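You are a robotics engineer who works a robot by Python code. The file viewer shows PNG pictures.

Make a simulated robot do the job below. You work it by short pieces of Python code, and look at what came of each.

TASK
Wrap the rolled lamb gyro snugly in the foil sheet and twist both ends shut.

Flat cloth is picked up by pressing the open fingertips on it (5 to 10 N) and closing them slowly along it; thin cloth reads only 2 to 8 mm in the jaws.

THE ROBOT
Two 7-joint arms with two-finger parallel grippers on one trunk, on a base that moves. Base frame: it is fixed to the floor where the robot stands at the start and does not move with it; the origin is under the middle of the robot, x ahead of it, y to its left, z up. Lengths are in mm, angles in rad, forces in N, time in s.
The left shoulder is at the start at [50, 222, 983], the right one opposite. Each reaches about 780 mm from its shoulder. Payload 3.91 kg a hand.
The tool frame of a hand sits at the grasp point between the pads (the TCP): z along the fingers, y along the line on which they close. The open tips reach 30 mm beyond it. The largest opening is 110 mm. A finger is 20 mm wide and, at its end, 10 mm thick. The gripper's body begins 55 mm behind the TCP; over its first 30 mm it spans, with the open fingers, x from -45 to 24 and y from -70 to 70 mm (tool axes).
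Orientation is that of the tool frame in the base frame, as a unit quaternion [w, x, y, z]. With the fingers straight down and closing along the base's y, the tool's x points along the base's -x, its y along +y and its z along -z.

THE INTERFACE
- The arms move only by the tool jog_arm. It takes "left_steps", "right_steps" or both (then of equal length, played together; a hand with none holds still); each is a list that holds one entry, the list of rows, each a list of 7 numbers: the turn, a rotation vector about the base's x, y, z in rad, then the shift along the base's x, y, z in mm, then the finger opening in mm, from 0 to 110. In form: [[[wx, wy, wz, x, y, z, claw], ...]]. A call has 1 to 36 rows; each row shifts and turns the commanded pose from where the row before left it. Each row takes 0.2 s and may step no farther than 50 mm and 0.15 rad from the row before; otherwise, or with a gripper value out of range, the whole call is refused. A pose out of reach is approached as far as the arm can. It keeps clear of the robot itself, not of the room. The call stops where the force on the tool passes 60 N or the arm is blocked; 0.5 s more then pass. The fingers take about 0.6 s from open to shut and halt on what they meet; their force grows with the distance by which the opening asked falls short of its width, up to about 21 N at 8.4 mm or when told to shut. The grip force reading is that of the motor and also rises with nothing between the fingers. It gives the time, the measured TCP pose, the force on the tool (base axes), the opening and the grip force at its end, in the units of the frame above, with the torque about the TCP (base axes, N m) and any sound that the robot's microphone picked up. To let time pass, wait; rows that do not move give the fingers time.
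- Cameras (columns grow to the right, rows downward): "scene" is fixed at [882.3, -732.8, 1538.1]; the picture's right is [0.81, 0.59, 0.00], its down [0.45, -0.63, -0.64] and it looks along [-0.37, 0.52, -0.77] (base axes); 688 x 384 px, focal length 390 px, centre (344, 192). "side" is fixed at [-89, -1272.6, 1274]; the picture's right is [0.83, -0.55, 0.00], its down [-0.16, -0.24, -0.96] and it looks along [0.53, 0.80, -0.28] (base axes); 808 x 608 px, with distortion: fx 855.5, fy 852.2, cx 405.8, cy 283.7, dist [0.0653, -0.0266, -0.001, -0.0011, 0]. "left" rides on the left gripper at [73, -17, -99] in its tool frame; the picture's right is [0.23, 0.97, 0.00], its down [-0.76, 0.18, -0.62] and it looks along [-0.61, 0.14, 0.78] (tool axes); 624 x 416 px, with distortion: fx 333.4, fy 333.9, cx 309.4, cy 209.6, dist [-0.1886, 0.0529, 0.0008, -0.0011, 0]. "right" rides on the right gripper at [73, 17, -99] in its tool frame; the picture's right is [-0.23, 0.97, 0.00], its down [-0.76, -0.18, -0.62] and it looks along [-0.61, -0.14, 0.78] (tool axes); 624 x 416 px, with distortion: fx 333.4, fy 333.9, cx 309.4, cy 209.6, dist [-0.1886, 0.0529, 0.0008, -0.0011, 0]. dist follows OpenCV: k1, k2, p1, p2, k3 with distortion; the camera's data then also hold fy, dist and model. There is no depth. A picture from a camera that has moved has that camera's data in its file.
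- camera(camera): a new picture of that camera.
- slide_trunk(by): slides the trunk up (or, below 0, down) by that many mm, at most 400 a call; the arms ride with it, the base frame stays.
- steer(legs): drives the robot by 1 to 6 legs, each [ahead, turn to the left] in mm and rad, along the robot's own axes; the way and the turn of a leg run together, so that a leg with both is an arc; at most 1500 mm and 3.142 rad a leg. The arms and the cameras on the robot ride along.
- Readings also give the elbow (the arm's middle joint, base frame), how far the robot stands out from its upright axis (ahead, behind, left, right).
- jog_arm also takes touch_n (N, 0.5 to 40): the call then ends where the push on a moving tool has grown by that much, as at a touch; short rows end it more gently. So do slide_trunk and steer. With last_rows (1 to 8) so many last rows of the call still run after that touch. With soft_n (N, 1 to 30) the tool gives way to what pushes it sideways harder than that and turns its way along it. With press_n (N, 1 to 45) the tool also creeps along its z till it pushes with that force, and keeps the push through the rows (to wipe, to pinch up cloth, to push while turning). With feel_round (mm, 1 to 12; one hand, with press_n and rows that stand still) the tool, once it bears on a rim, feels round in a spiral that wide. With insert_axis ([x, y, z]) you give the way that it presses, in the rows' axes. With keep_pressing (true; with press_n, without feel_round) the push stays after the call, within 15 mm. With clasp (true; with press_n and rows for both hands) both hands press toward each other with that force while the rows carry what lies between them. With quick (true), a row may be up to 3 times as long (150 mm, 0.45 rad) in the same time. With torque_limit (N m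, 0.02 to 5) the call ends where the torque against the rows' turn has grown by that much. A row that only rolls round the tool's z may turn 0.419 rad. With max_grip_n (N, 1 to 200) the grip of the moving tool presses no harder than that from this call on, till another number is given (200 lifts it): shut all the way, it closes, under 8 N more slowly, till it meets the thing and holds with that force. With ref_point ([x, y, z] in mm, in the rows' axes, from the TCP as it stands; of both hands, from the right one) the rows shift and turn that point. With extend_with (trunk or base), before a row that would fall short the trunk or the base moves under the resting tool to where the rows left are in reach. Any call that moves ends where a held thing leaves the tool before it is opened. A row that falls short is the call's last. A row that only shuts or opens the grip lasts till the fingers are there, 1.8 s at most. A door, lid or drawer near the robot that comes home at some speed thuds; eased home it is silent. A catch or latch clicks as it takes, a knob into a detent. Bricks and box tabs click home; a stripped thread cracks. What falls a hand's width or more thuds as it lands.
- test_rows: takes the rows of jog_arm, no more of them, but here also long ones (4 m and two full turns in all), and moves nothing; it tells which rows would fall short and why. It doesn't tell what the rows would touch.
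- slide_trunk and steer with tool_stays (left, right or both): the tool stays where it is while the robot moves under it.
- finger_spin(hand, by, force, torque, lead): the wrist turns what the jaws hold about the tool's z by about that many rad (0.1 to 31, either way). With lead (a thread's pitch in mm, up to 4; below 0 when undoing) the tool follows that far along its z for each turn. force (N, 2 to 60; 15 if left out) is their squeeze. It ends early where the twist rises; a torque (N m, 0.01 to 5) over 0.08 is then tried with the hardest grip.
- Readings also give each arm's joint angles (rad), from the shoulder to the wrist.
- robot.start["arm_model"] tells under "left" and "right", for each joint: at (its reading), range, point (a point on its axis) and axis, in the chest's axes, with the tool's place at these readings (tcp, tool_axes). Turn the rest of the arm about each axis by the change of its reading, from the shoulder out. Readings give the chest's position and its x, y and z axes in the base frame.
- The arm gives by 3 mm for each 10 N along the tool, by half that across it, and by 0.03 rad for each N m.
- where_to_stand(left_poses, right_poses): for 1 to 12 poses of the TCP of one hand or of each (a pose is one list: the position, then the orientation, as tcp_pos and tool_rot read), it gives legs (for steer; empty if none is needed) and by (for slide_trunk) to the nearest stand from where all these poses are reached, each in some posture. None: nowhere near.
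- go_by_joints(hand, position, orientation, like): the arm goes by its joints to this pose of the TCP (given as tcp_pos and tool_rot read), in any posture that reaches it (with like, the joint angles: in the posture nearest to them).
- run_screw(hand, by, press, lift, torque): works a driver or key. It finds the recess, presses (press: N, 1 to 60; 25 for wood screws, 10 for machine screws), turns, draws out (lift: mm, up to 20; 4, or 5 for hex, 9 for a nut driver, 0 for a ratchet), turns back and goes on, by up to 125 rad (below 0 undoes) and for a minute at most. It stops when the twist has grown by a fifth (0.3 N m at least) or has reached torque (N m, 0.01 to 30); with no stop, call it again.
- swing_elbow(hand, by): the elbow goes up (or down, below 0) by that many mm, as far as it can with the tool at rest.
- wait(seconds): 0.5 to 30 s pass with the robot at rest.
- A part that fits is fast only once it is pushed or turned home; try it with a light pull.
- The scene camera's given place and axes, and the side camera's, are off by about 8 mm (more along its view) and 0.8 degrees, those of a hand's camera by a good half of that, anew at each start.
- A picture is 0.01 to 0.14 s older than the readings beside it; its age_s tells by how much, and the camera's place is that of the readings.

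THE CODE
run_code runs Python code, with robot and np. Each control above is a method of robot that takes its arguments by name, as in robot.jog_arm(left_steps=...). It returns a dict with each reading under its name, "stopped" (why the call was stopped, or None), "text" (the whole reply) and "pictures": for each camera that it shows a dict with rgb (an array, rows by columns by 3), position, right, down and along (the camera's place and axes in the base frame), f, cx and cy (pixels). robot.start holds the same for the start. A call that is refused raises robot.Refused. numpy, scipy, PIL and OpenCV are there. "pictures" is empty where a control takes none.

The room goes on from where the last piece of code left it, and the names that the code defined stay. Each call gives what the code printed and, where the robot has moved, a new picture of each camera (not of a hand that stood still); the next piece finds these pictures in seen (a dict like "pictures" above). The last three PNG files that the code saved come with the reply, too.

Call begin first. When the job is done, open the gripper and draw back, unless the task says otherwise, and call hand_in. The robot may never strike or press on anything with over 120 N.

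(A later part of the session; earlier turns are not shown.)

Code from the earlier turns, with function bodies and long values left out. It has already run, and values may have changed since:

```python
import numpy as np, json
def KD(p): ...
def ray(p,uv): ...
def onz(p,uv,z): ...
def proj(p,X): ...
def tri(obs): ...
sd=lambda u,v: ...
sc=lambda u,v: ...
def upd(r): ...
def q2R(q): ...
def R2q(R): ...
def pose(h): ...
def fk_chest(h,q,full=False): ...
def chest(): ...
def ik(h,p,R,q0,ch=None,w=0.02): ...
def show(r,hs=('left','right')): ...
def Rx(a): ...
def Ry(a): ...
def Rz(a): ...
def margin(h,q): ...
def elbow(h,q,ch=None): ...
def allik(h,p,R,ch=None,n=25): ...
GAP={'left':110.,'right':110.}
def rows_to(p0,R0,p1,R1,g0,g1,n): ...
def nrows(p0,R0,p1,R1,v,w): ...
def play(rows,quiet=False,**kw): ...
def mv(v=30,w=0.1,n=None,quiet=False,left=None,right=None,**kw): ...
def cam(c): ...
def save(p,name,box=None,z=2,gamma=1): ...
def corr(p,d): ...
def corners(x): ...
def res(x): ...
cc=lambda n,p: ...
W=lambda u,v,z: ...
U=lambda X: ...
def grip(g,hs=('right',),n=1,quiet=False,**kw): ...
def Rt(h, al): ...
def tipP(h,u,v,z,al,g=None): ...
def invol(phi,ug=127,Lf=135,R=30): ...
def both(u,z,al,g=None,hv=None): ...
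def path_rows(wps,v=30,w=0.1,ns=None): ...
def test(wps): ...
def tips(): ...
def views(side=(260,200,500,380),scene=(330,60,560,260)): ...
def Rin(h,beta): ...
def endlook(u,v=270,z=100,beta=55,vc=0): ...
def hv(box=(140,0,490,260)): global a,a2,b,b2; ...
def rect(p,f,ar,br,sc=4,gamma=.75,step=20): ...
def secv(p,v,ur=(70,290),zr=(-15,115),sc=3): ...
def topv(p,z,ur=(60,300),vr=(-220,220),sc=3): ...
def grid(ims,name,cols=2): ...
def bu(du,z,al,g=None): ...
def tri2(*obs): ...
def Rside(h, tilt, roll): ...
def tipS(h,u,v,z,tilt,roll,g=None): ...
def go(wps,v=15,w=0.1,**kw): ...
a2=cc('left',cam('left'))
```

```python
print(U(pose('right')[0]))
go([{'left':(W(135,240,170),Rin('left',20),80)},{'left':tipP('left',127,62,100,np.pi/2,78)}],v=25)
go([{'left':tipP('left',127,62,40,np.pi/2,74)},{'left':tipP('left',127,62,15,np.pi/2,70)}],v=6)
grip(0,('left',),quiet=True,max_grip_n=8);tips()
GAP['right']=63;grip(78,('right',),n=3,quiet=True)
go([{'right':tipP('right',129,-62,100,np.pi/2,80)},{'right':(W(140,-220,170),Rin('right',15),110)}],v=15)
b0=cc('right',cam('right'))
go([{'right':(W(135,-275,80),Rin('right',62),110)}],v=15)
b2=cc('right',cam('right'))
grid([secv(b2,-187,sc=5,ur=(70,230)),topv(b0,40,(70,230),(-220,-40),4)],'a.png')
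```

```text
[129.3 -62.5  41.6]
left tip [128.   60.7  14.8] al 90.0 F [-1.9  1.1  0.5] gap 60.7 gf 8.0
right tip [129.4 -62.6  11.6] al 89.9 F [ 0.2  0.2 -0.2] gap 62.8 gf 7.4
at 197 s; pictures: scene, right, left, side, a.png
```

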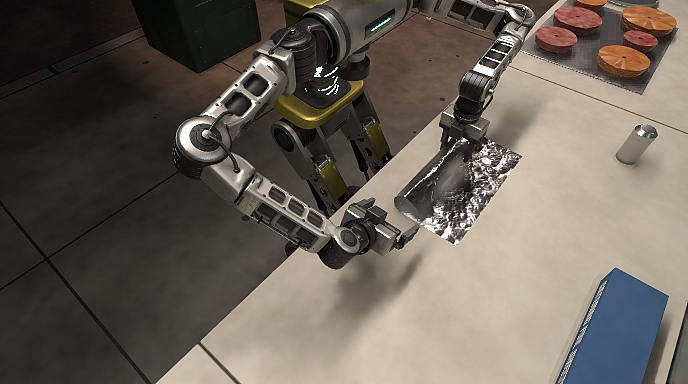

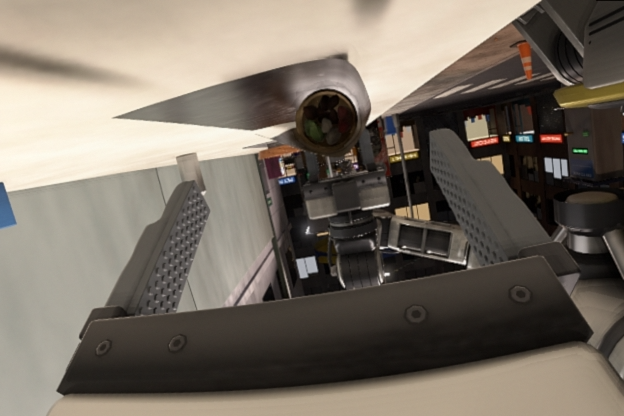

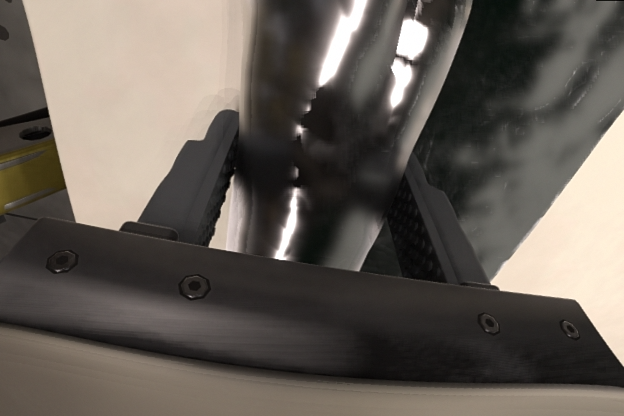

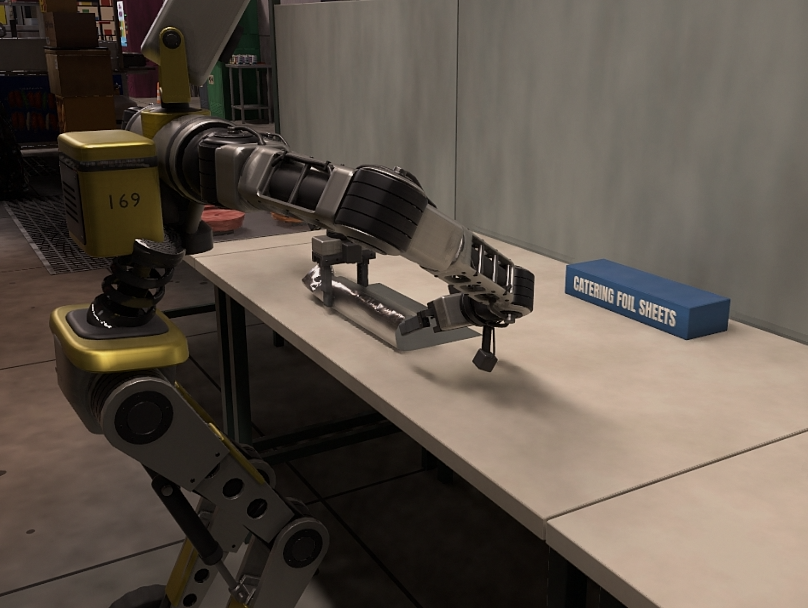

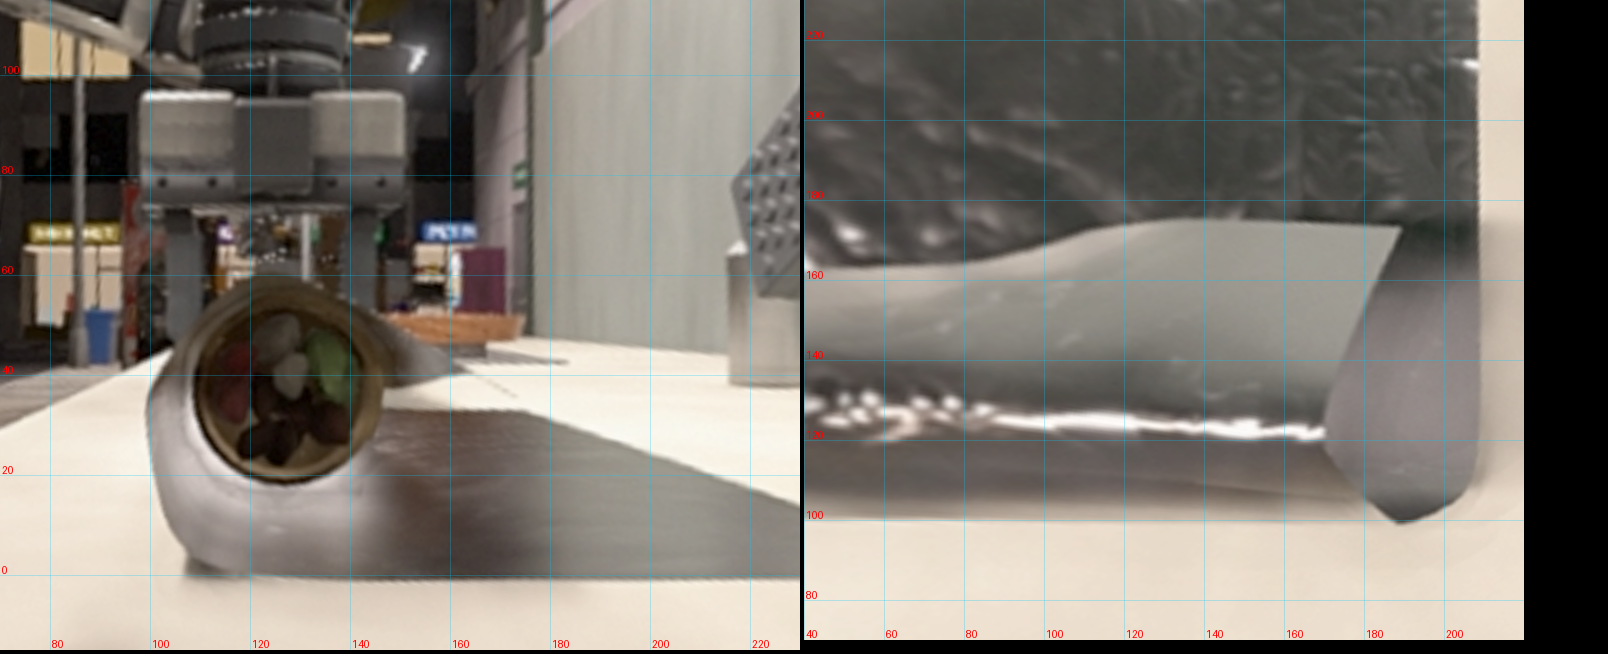

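```python
H=np.pi/2
go([{'right':(W(135,-240,150),Rin('right',25),100)},{'right':tipP('right',137,-150,85,H,100)}],v=20)
go([{'right':tipP('right',137,-150,12,H,100)}],v=8)
go([{'right':tipP('right',123,-150,12,H,42)}],v=1.2,max_grip_n=200);tips()
views()
go([{'right':tipP('right',128,-150,12,H,76)}],v=1.5)
go([{'right':tipP('right',128,-150,90,H,80)},{'right':(W(135,-240,150),Rin('right',25),110)},{'right':(W(135,-275,80),Rin('right',62),110)}],v=15)
b2=cc('right',cam('right'))
grid([secv(b2,-187,sc=5,ur=(70,230))],'c.png',1)
```

```text
left tip [128.   60.7  14.8] al 90.0 F [-0.5 -0.5 -0.2] gap 60.7 gf 8.2
right tip [ 125.1 -149.2   12.6] al 90.0 F [1.3 0.1 0.3] gap 41.8 gf 0.1
at 210 s; pictures: scene, side, a.png, b.png, c.png
```

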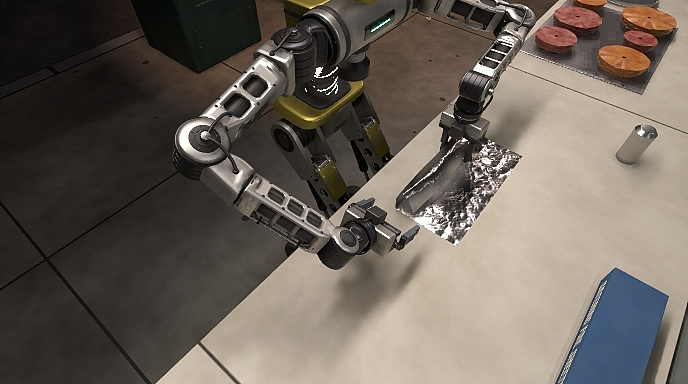

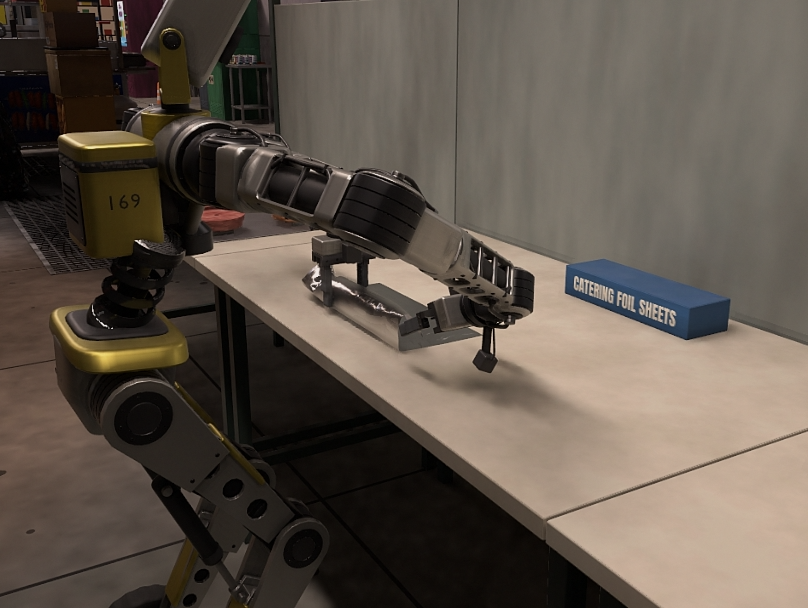

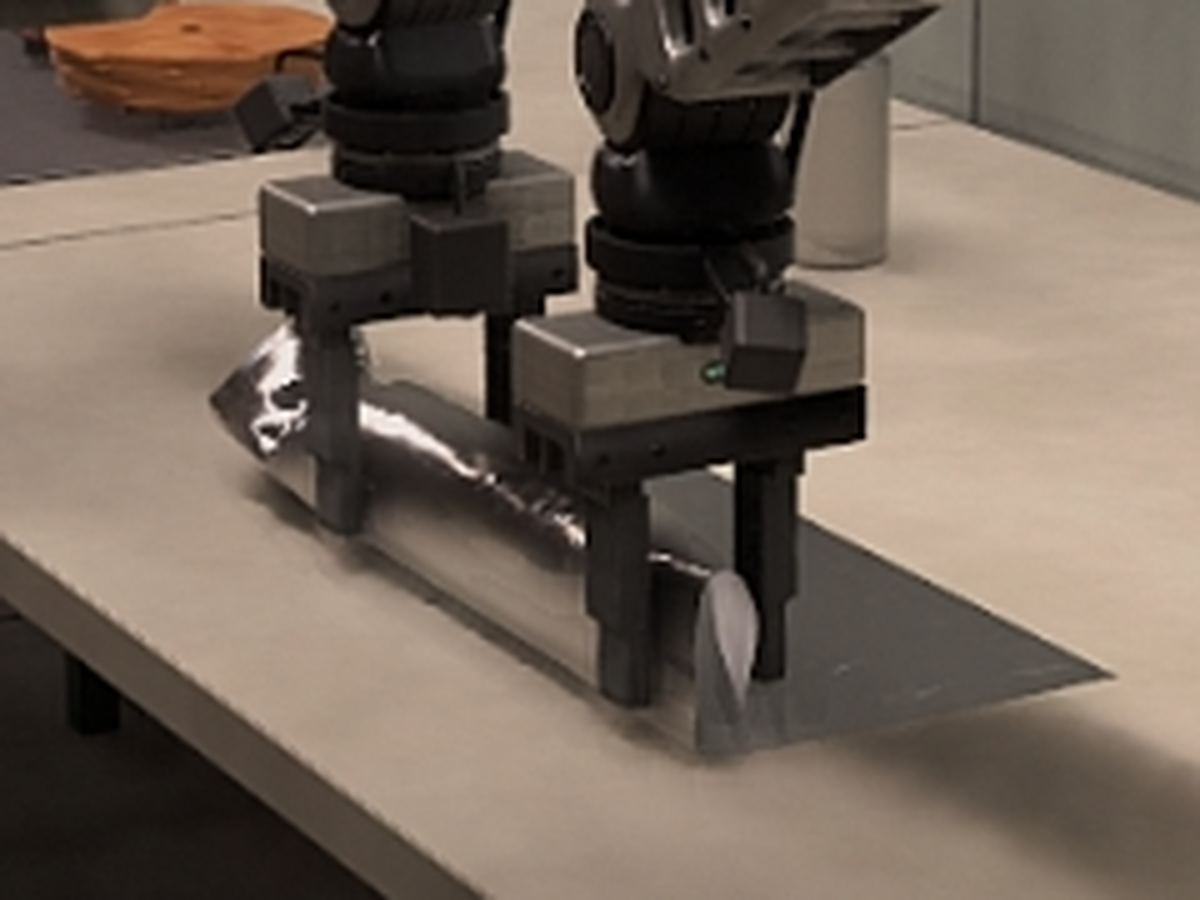

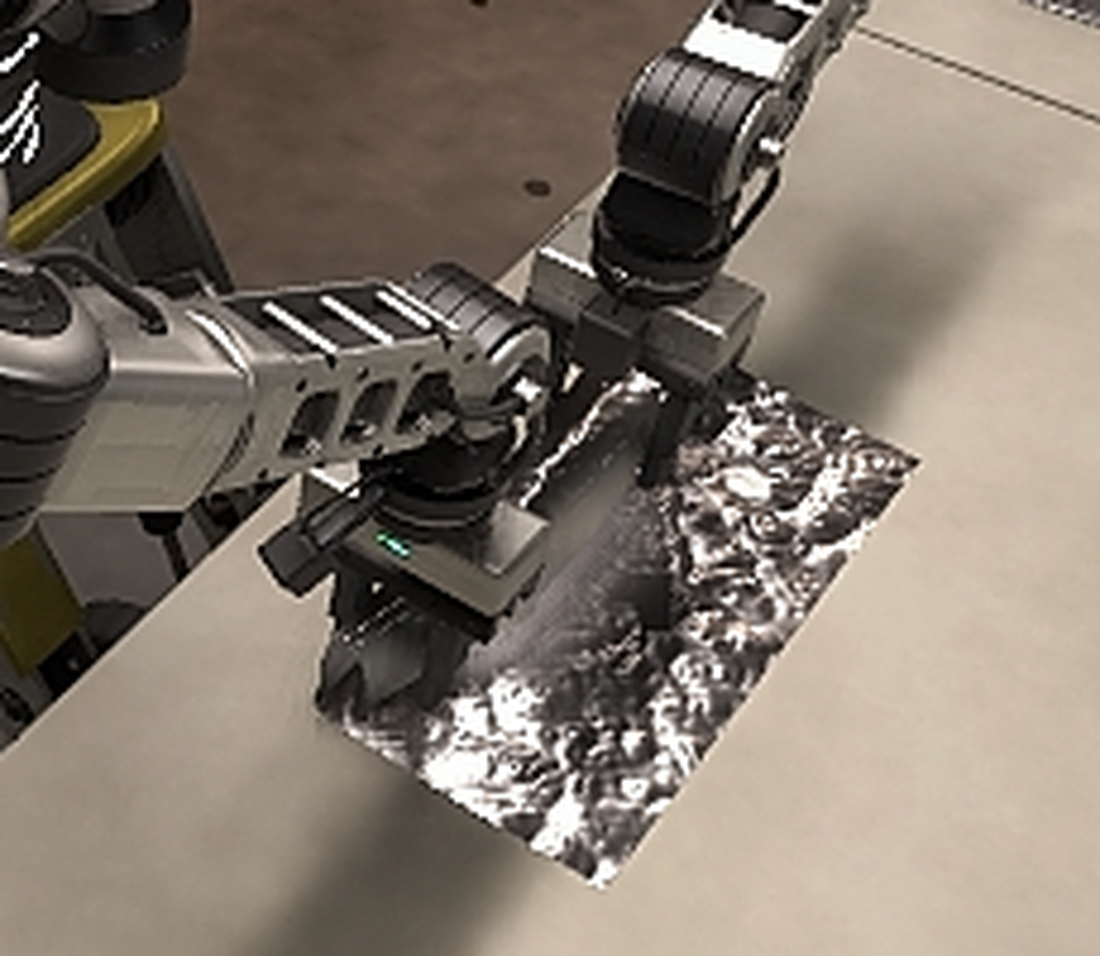

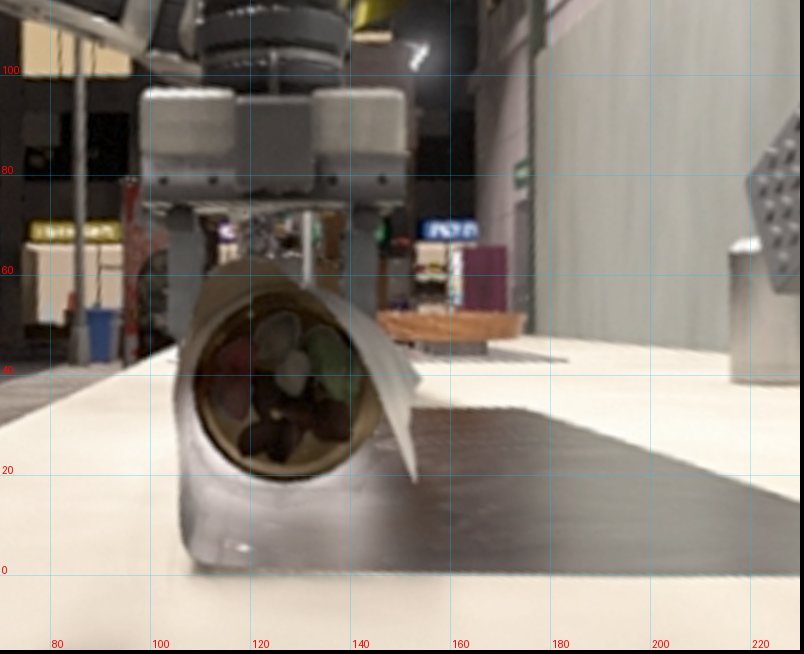

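```python
HV={'left':61.,'right':-61.}
ZC=31.
def around(ug,al,e,g,hs=('left','right'),zc=None):
    a_=np.radians(al);zc=ZC if zc is None else zc
    return {h:tipP(h,ug+e*np.cos(a_),HV[h],zc-e*np.sin(a_),a_,g) for h in hs}
ug=128.5
go([{'right':(W(135,-240,150),Rin('right',25),84)},{'right':tipP('right',ug,-61,100,H,84)}],v=25)
go([around(ug,90,0,84,('right',))],v=8)
GAP['left']=61;grip(80,('left',),n=3,quiet=True,max_grip_n=200)
go([around(ug,90,0,84),around(ug,76,0,84),around(ug,63,0,82),around(ug,63,7,70)],v=5,w=0.08)
grip(0,('left','right'),quiet=True,max_grip_n=10);tips()
def rollto(ug,a0,a1,adv,e=7,n=6):
    for i in range(1,n+1):
        t=i/n
        go([around(ug+adv*t,a0+(a1-a0)*t,e,0)],v=3,w=0.045)
    return ug+adv
ug=rollto(ug,63,117,29);tips();views()
```

```text
left tip [130.4  61.   25.7] al 63.1 F [-0.1  0.3  0.1] gap 60.6 gf 10.1
right tip [131.7 -60.   25. ] al 63.1 F [-0.1  0.2  0.3] gap 62.9 gf 10.8
left tip [154.3  60.8  27.5] al 116.6 F [ 1.9 -3.4 -2.6] gap 60.8 gf 9.3
right tip [155.3 -61.1  24.9] al 117.5 F [-0.6  3.9  1. ] gap 63.6 gf 9.8
at 229 s; pictures: scene, right, left, side, a.png, b.png
```

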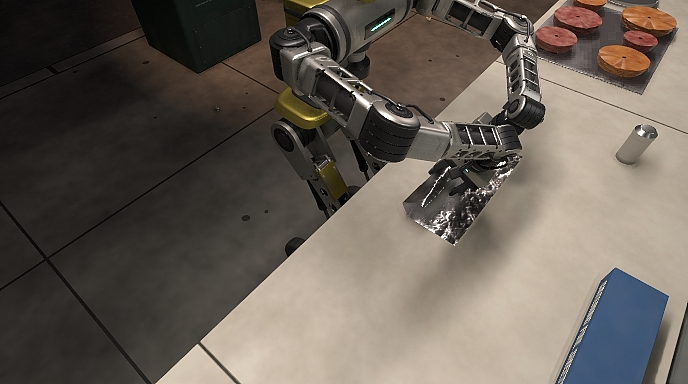

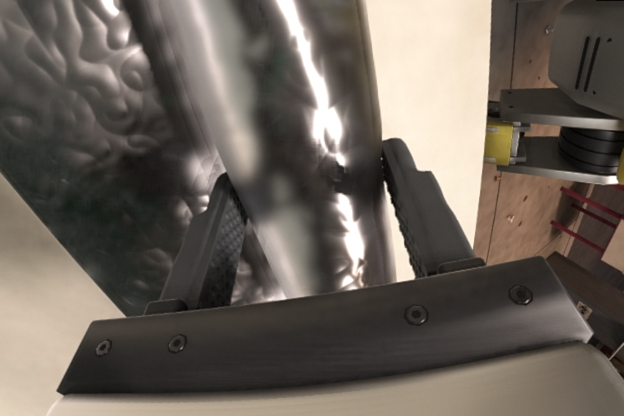

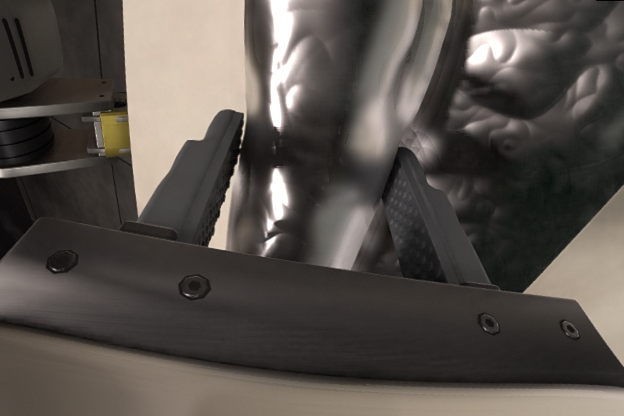

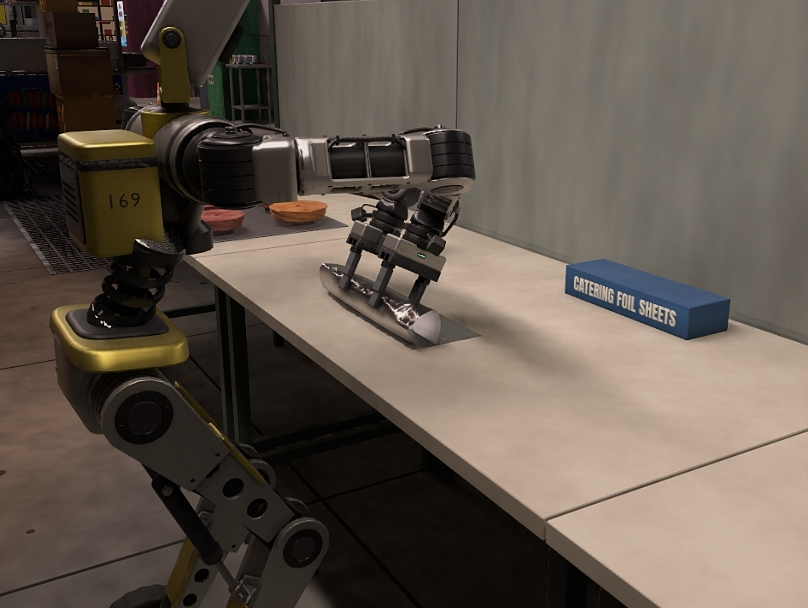

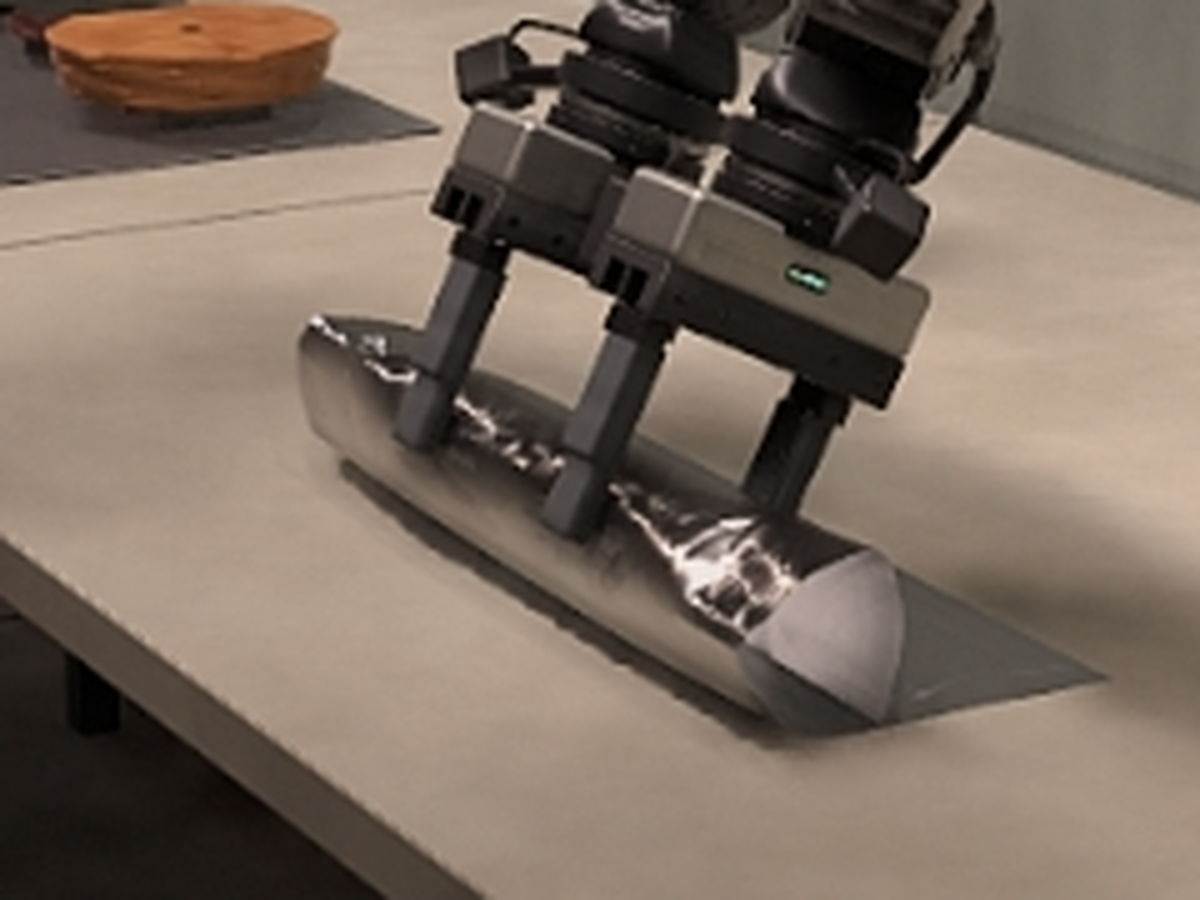

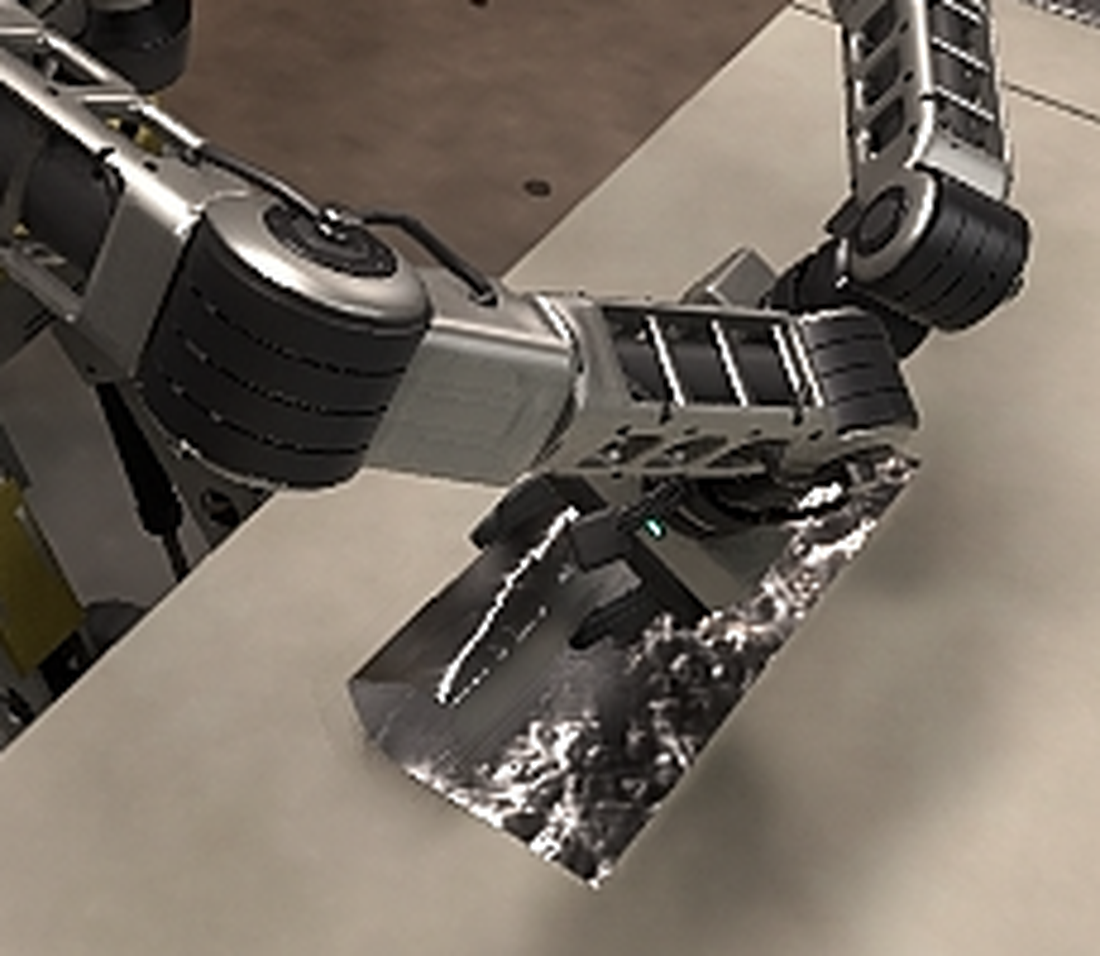

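```python
def regrip(h,ug,a0=117,a1=63,e=7):
    GAP[h]=63;grip(71,(h,),n=2,quiet=True)
    go([around(ug,a0,0,80,(h,)),around(ug,(a0+a1)/2,-2,86,(h,)),around(ug,a1,0,82,(h,))],v=6,w=0.12)
    go([around(ug,a1,e,70,(h,))],v=4)
    grip(0,(h,),quiet=True,max_grip_n=10)
def rollto(ug,a0,a1,adv,e=7,n=6):
    wp=[around(ug+adv*i/n,a0+(a1-a0)*i/n,e,0) for i in range(1,n+1)]
    go(wp[:n//2],v=3,w=0.045);go(wp[n//2:],v=3,w=0.045)
    return ug+adv
regrip('left',ug);regrip('right',ug);tips()
ug=rollto(ug,63,117,29);tips();views()
```

```text
left tip [160.4  61.2  24.3] al 63.0 F [-0.8  0.4  0.6] gap 61.8 gf 10.0
right tip [162.2 -59.6  23.1] al 63.2 F [ 0.9 -0.4  0.6] gap 64.4 gf 9.0
left tip [186.   62.8  25.5] al 116.9 F [ 0.  -0.7 -0.4] gap 60.4 gf 10.7
right tip [182.7 -60.2  25.1] al 116.7 F [ 1.   1.1 -0.8] gap 63.0 gf 10.0
at 246 s; pictures: scene, right, left, side, a.png, b.png
```

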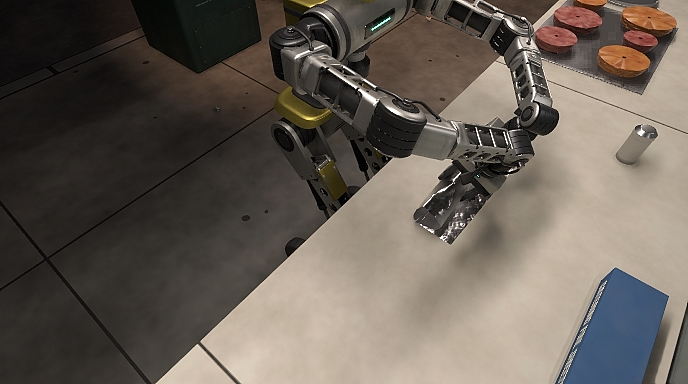

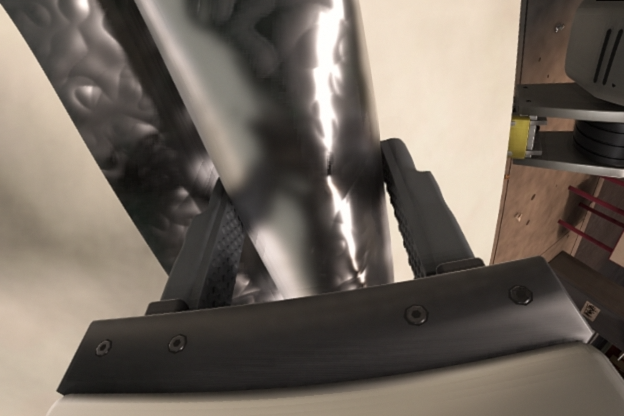

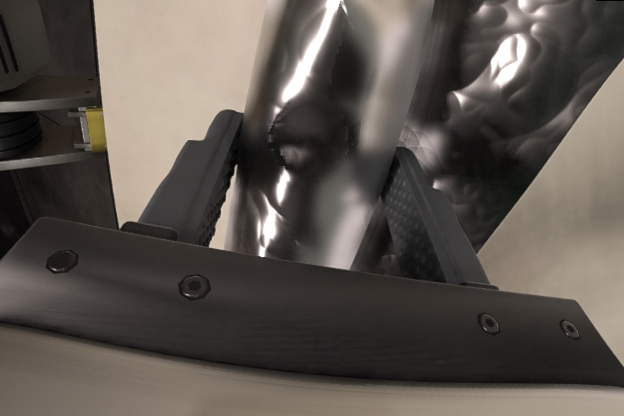

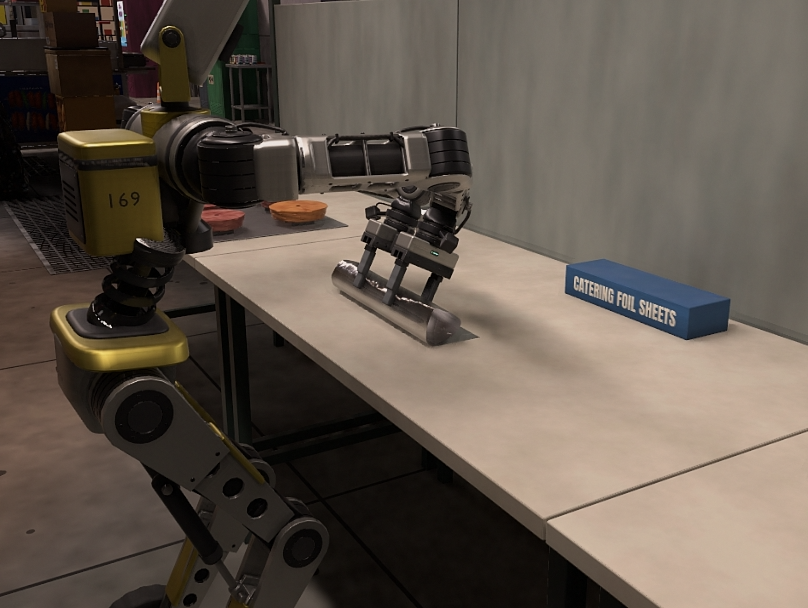

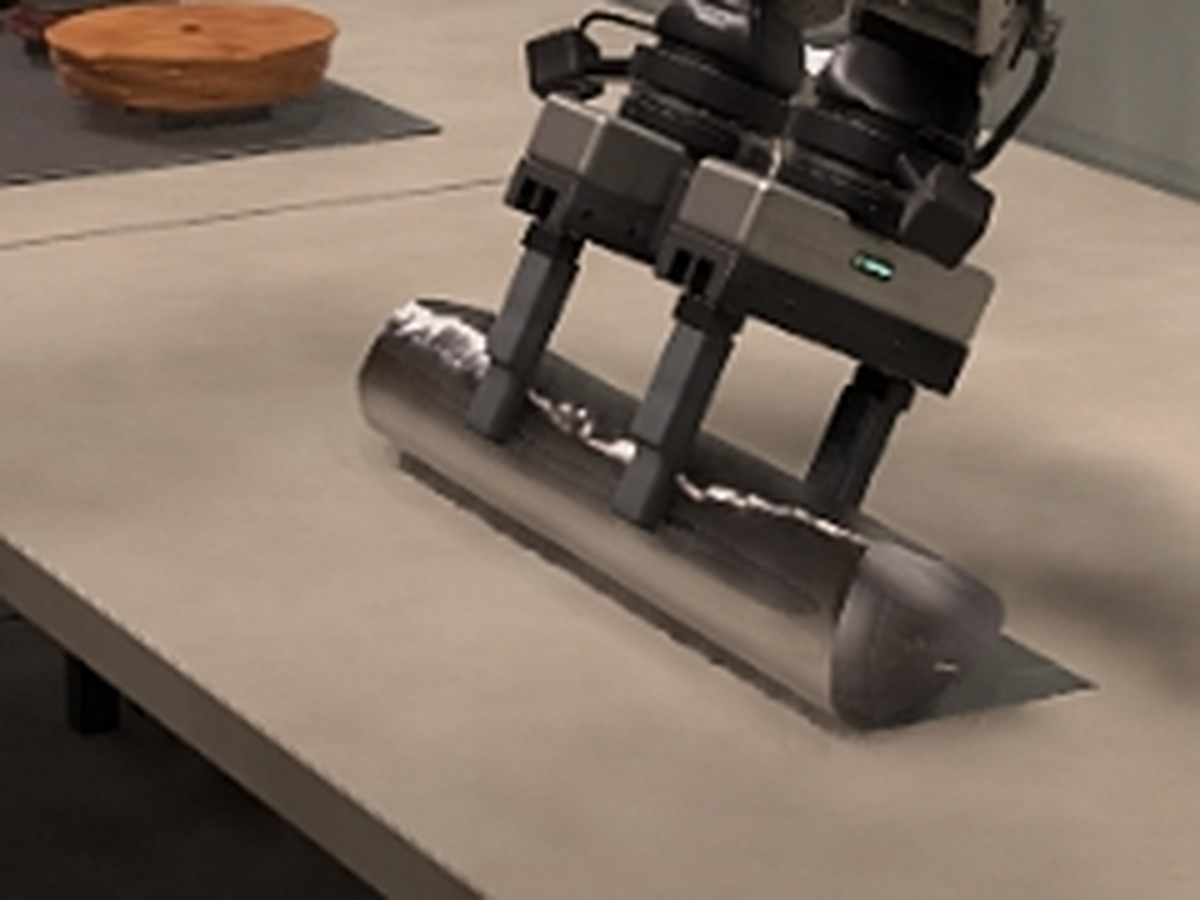

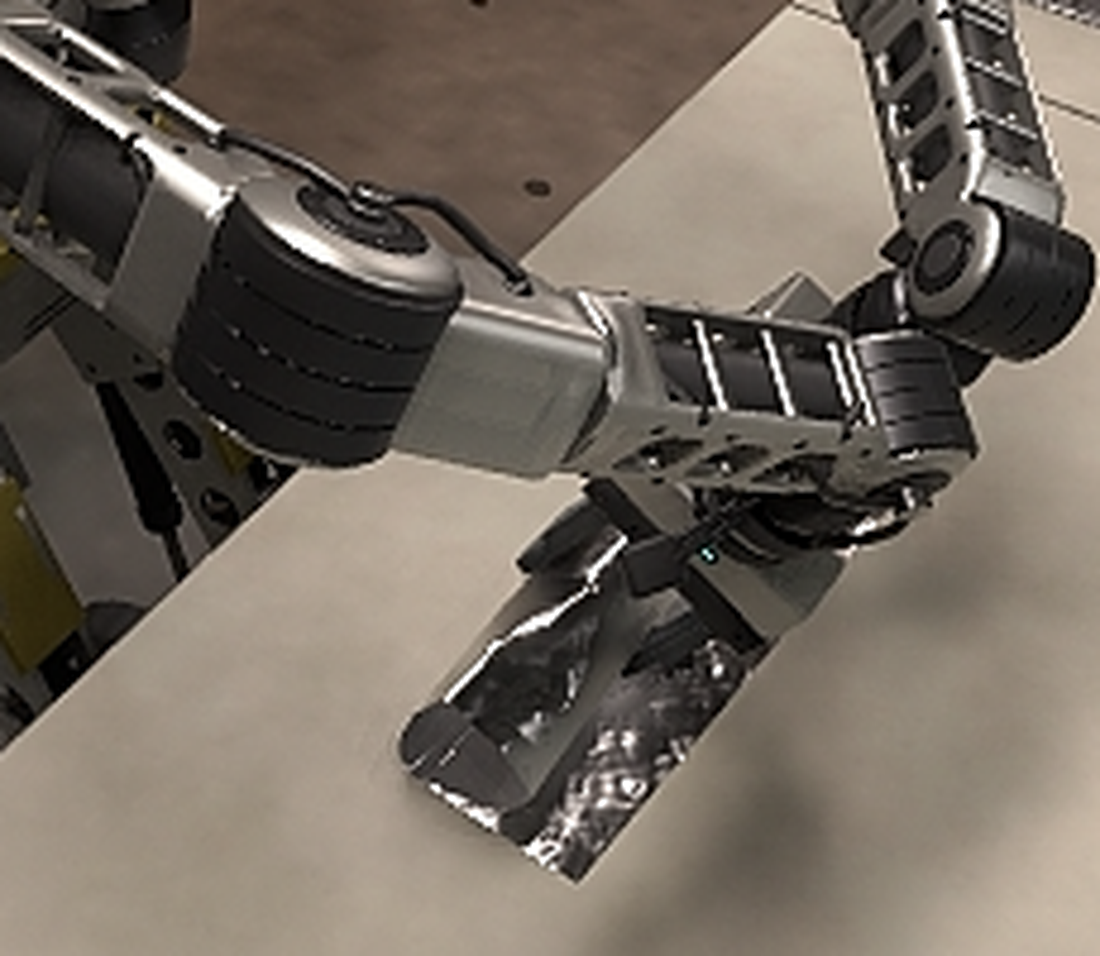

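```python
ZC=32.
regrip('left',ug);regrip('right',ug);tips()
ug=rollto(ug,63,117,15);tips();print(ug);views()
```

```text
left tip [187.3  61.   25.9] al 63.6 F [-0.7 -0.3 -0.4] gap 60.8 gf 8.8
right tip [190.3 -62.6  24.4] al 62.9 F [ 0.8 -0.7  3.2] gap 63.5 gf 7.9
left tip [199.9  61.4  26.5] al 117.0 F [-2.5  2.6  1.9] gap 60.5 gf 9.5
right tip [197.6 -61.4  25.5] al 117.0 F [ 3.5 -3.2  0.9] gap 63.1 gf 9.2
201.5
at 263 s; pictures: scene, right, left, side, a.png, b.png
```

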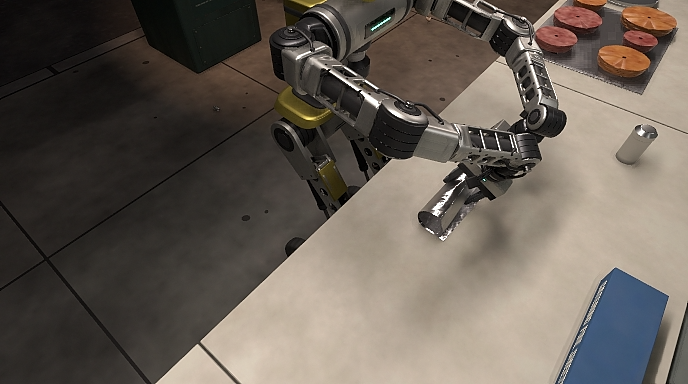

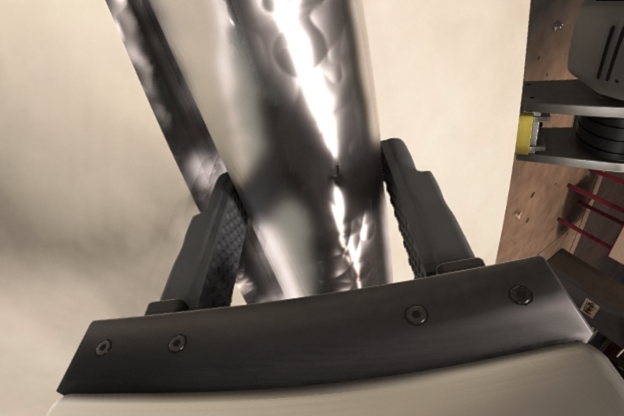

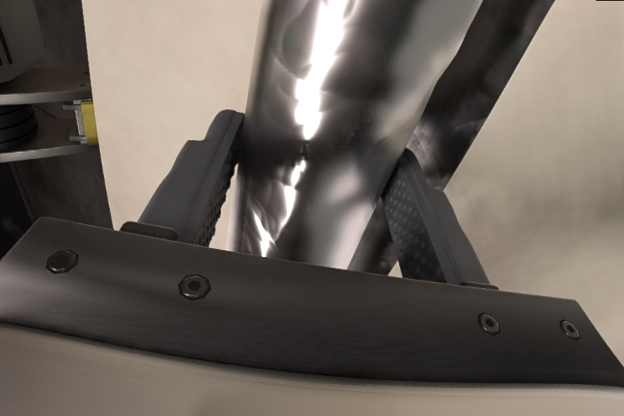

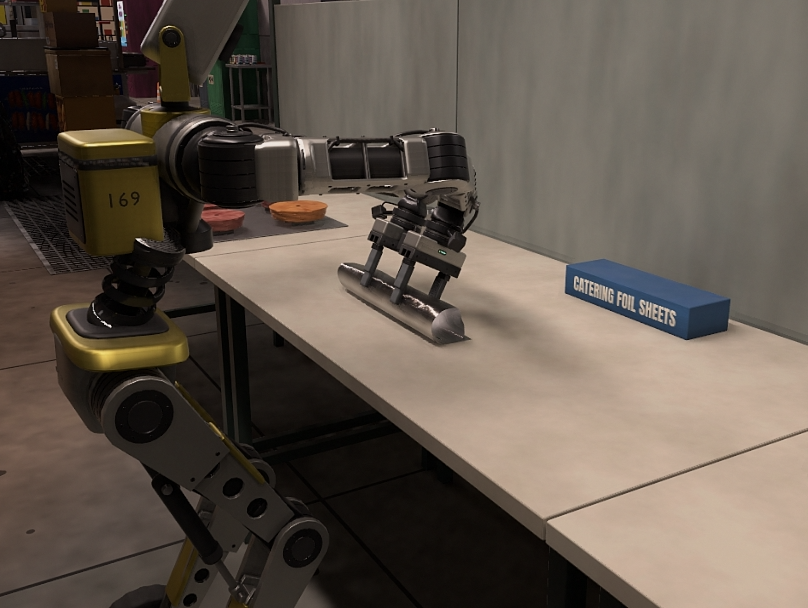

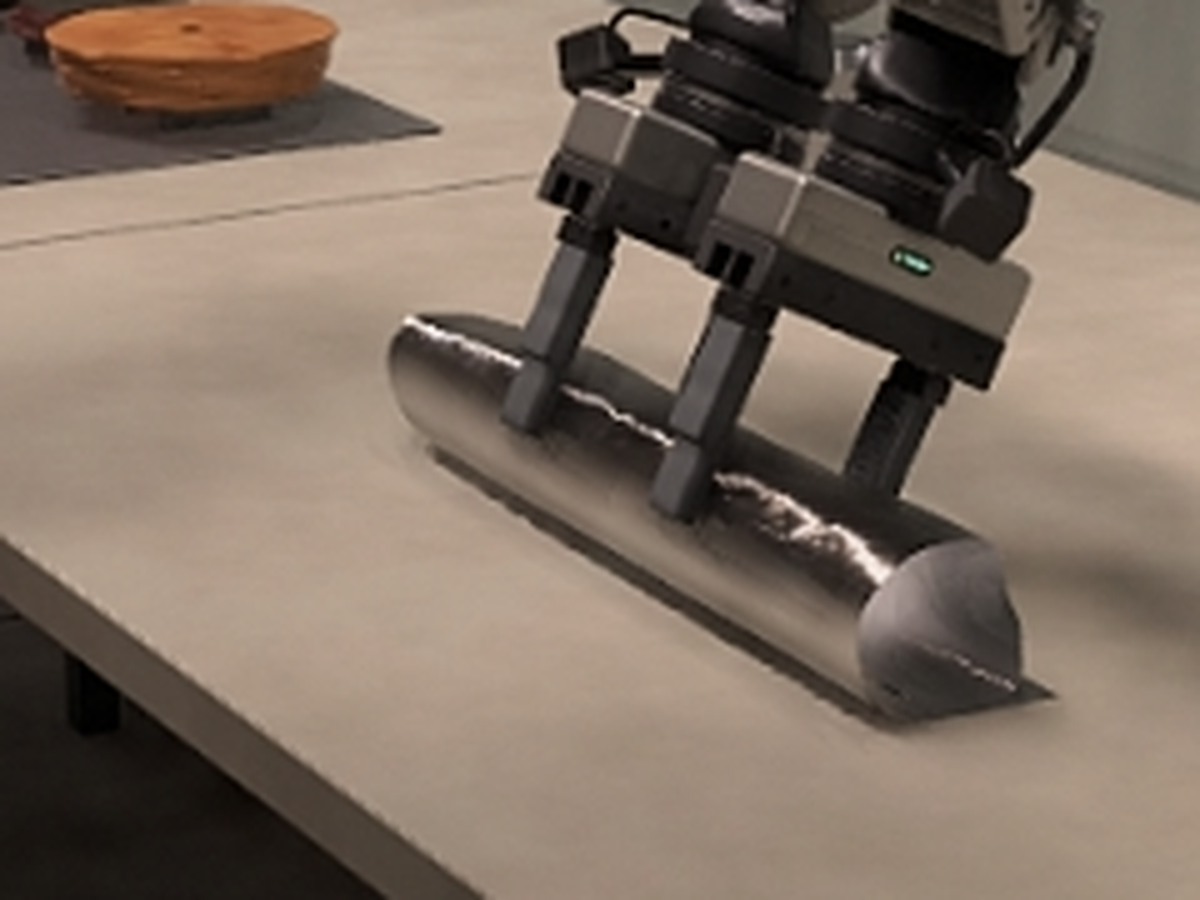

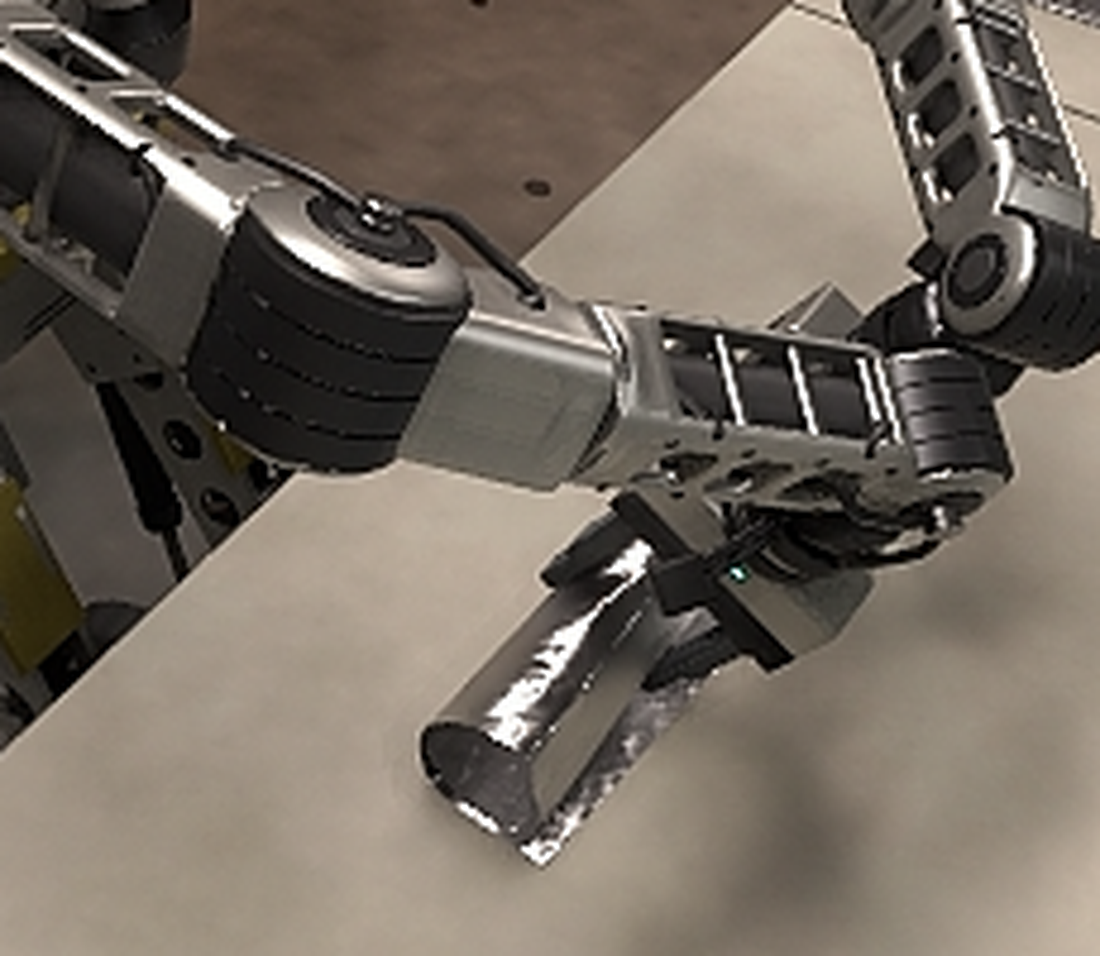

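```python
ZC=31.5
regrip('left',ug);regrip('right',ug);tips()
ug=rollto(ug,63,117,10);tips();print(ug)
save(cam('side'),'c.png',(300,220,500,370),5)
regrip('left',ug);regrip('right',ug);tips()
ug=rollto(ug,63,117,10);tips();print(ug);views()
```

```text
left tip [204.2  62.1  24.8] al 63.2 F [ 0.2 -0.8 -0.7] gap 61.5 gf 9.7
right tip [206.3 -61.6  24.2] al 63.3 F [-0.9 -0.5  0.2] gap 64.4 gf 7.8
left tip [209.6  60.   25.3] al 117.0 F [-0.5  2.7 -0.5] gap 60.9 gf 10.1
right tip [206.3 -60.9  24.9] al 117.7 F [ 1.2 -3.3 -1.7] gap 63.4 gf 10.2
211.5
left tip [214.2  62.5  24.8] al 63.1 F [ 0.1 -0.2  0.1] gap 60.1 gf 10.7
right tip [214.5 -61.8  25. ] al 62.6 F [-1.1 -0.1  0.1] gap 63.4 gf 8.5
left tip [218.2  62.4  25.1] al 117.2 F [ 0.7  1.  -1.5] gap 60.6 gf 10.8
right tip [217.8 -60.4  25.4] al 117.2 F [-0.3 -1.   1. ] gap 62.7 gf 10.0
221.5
at 298 s; pictures: scene, right, left, side, c.png, a.png, b.png
```

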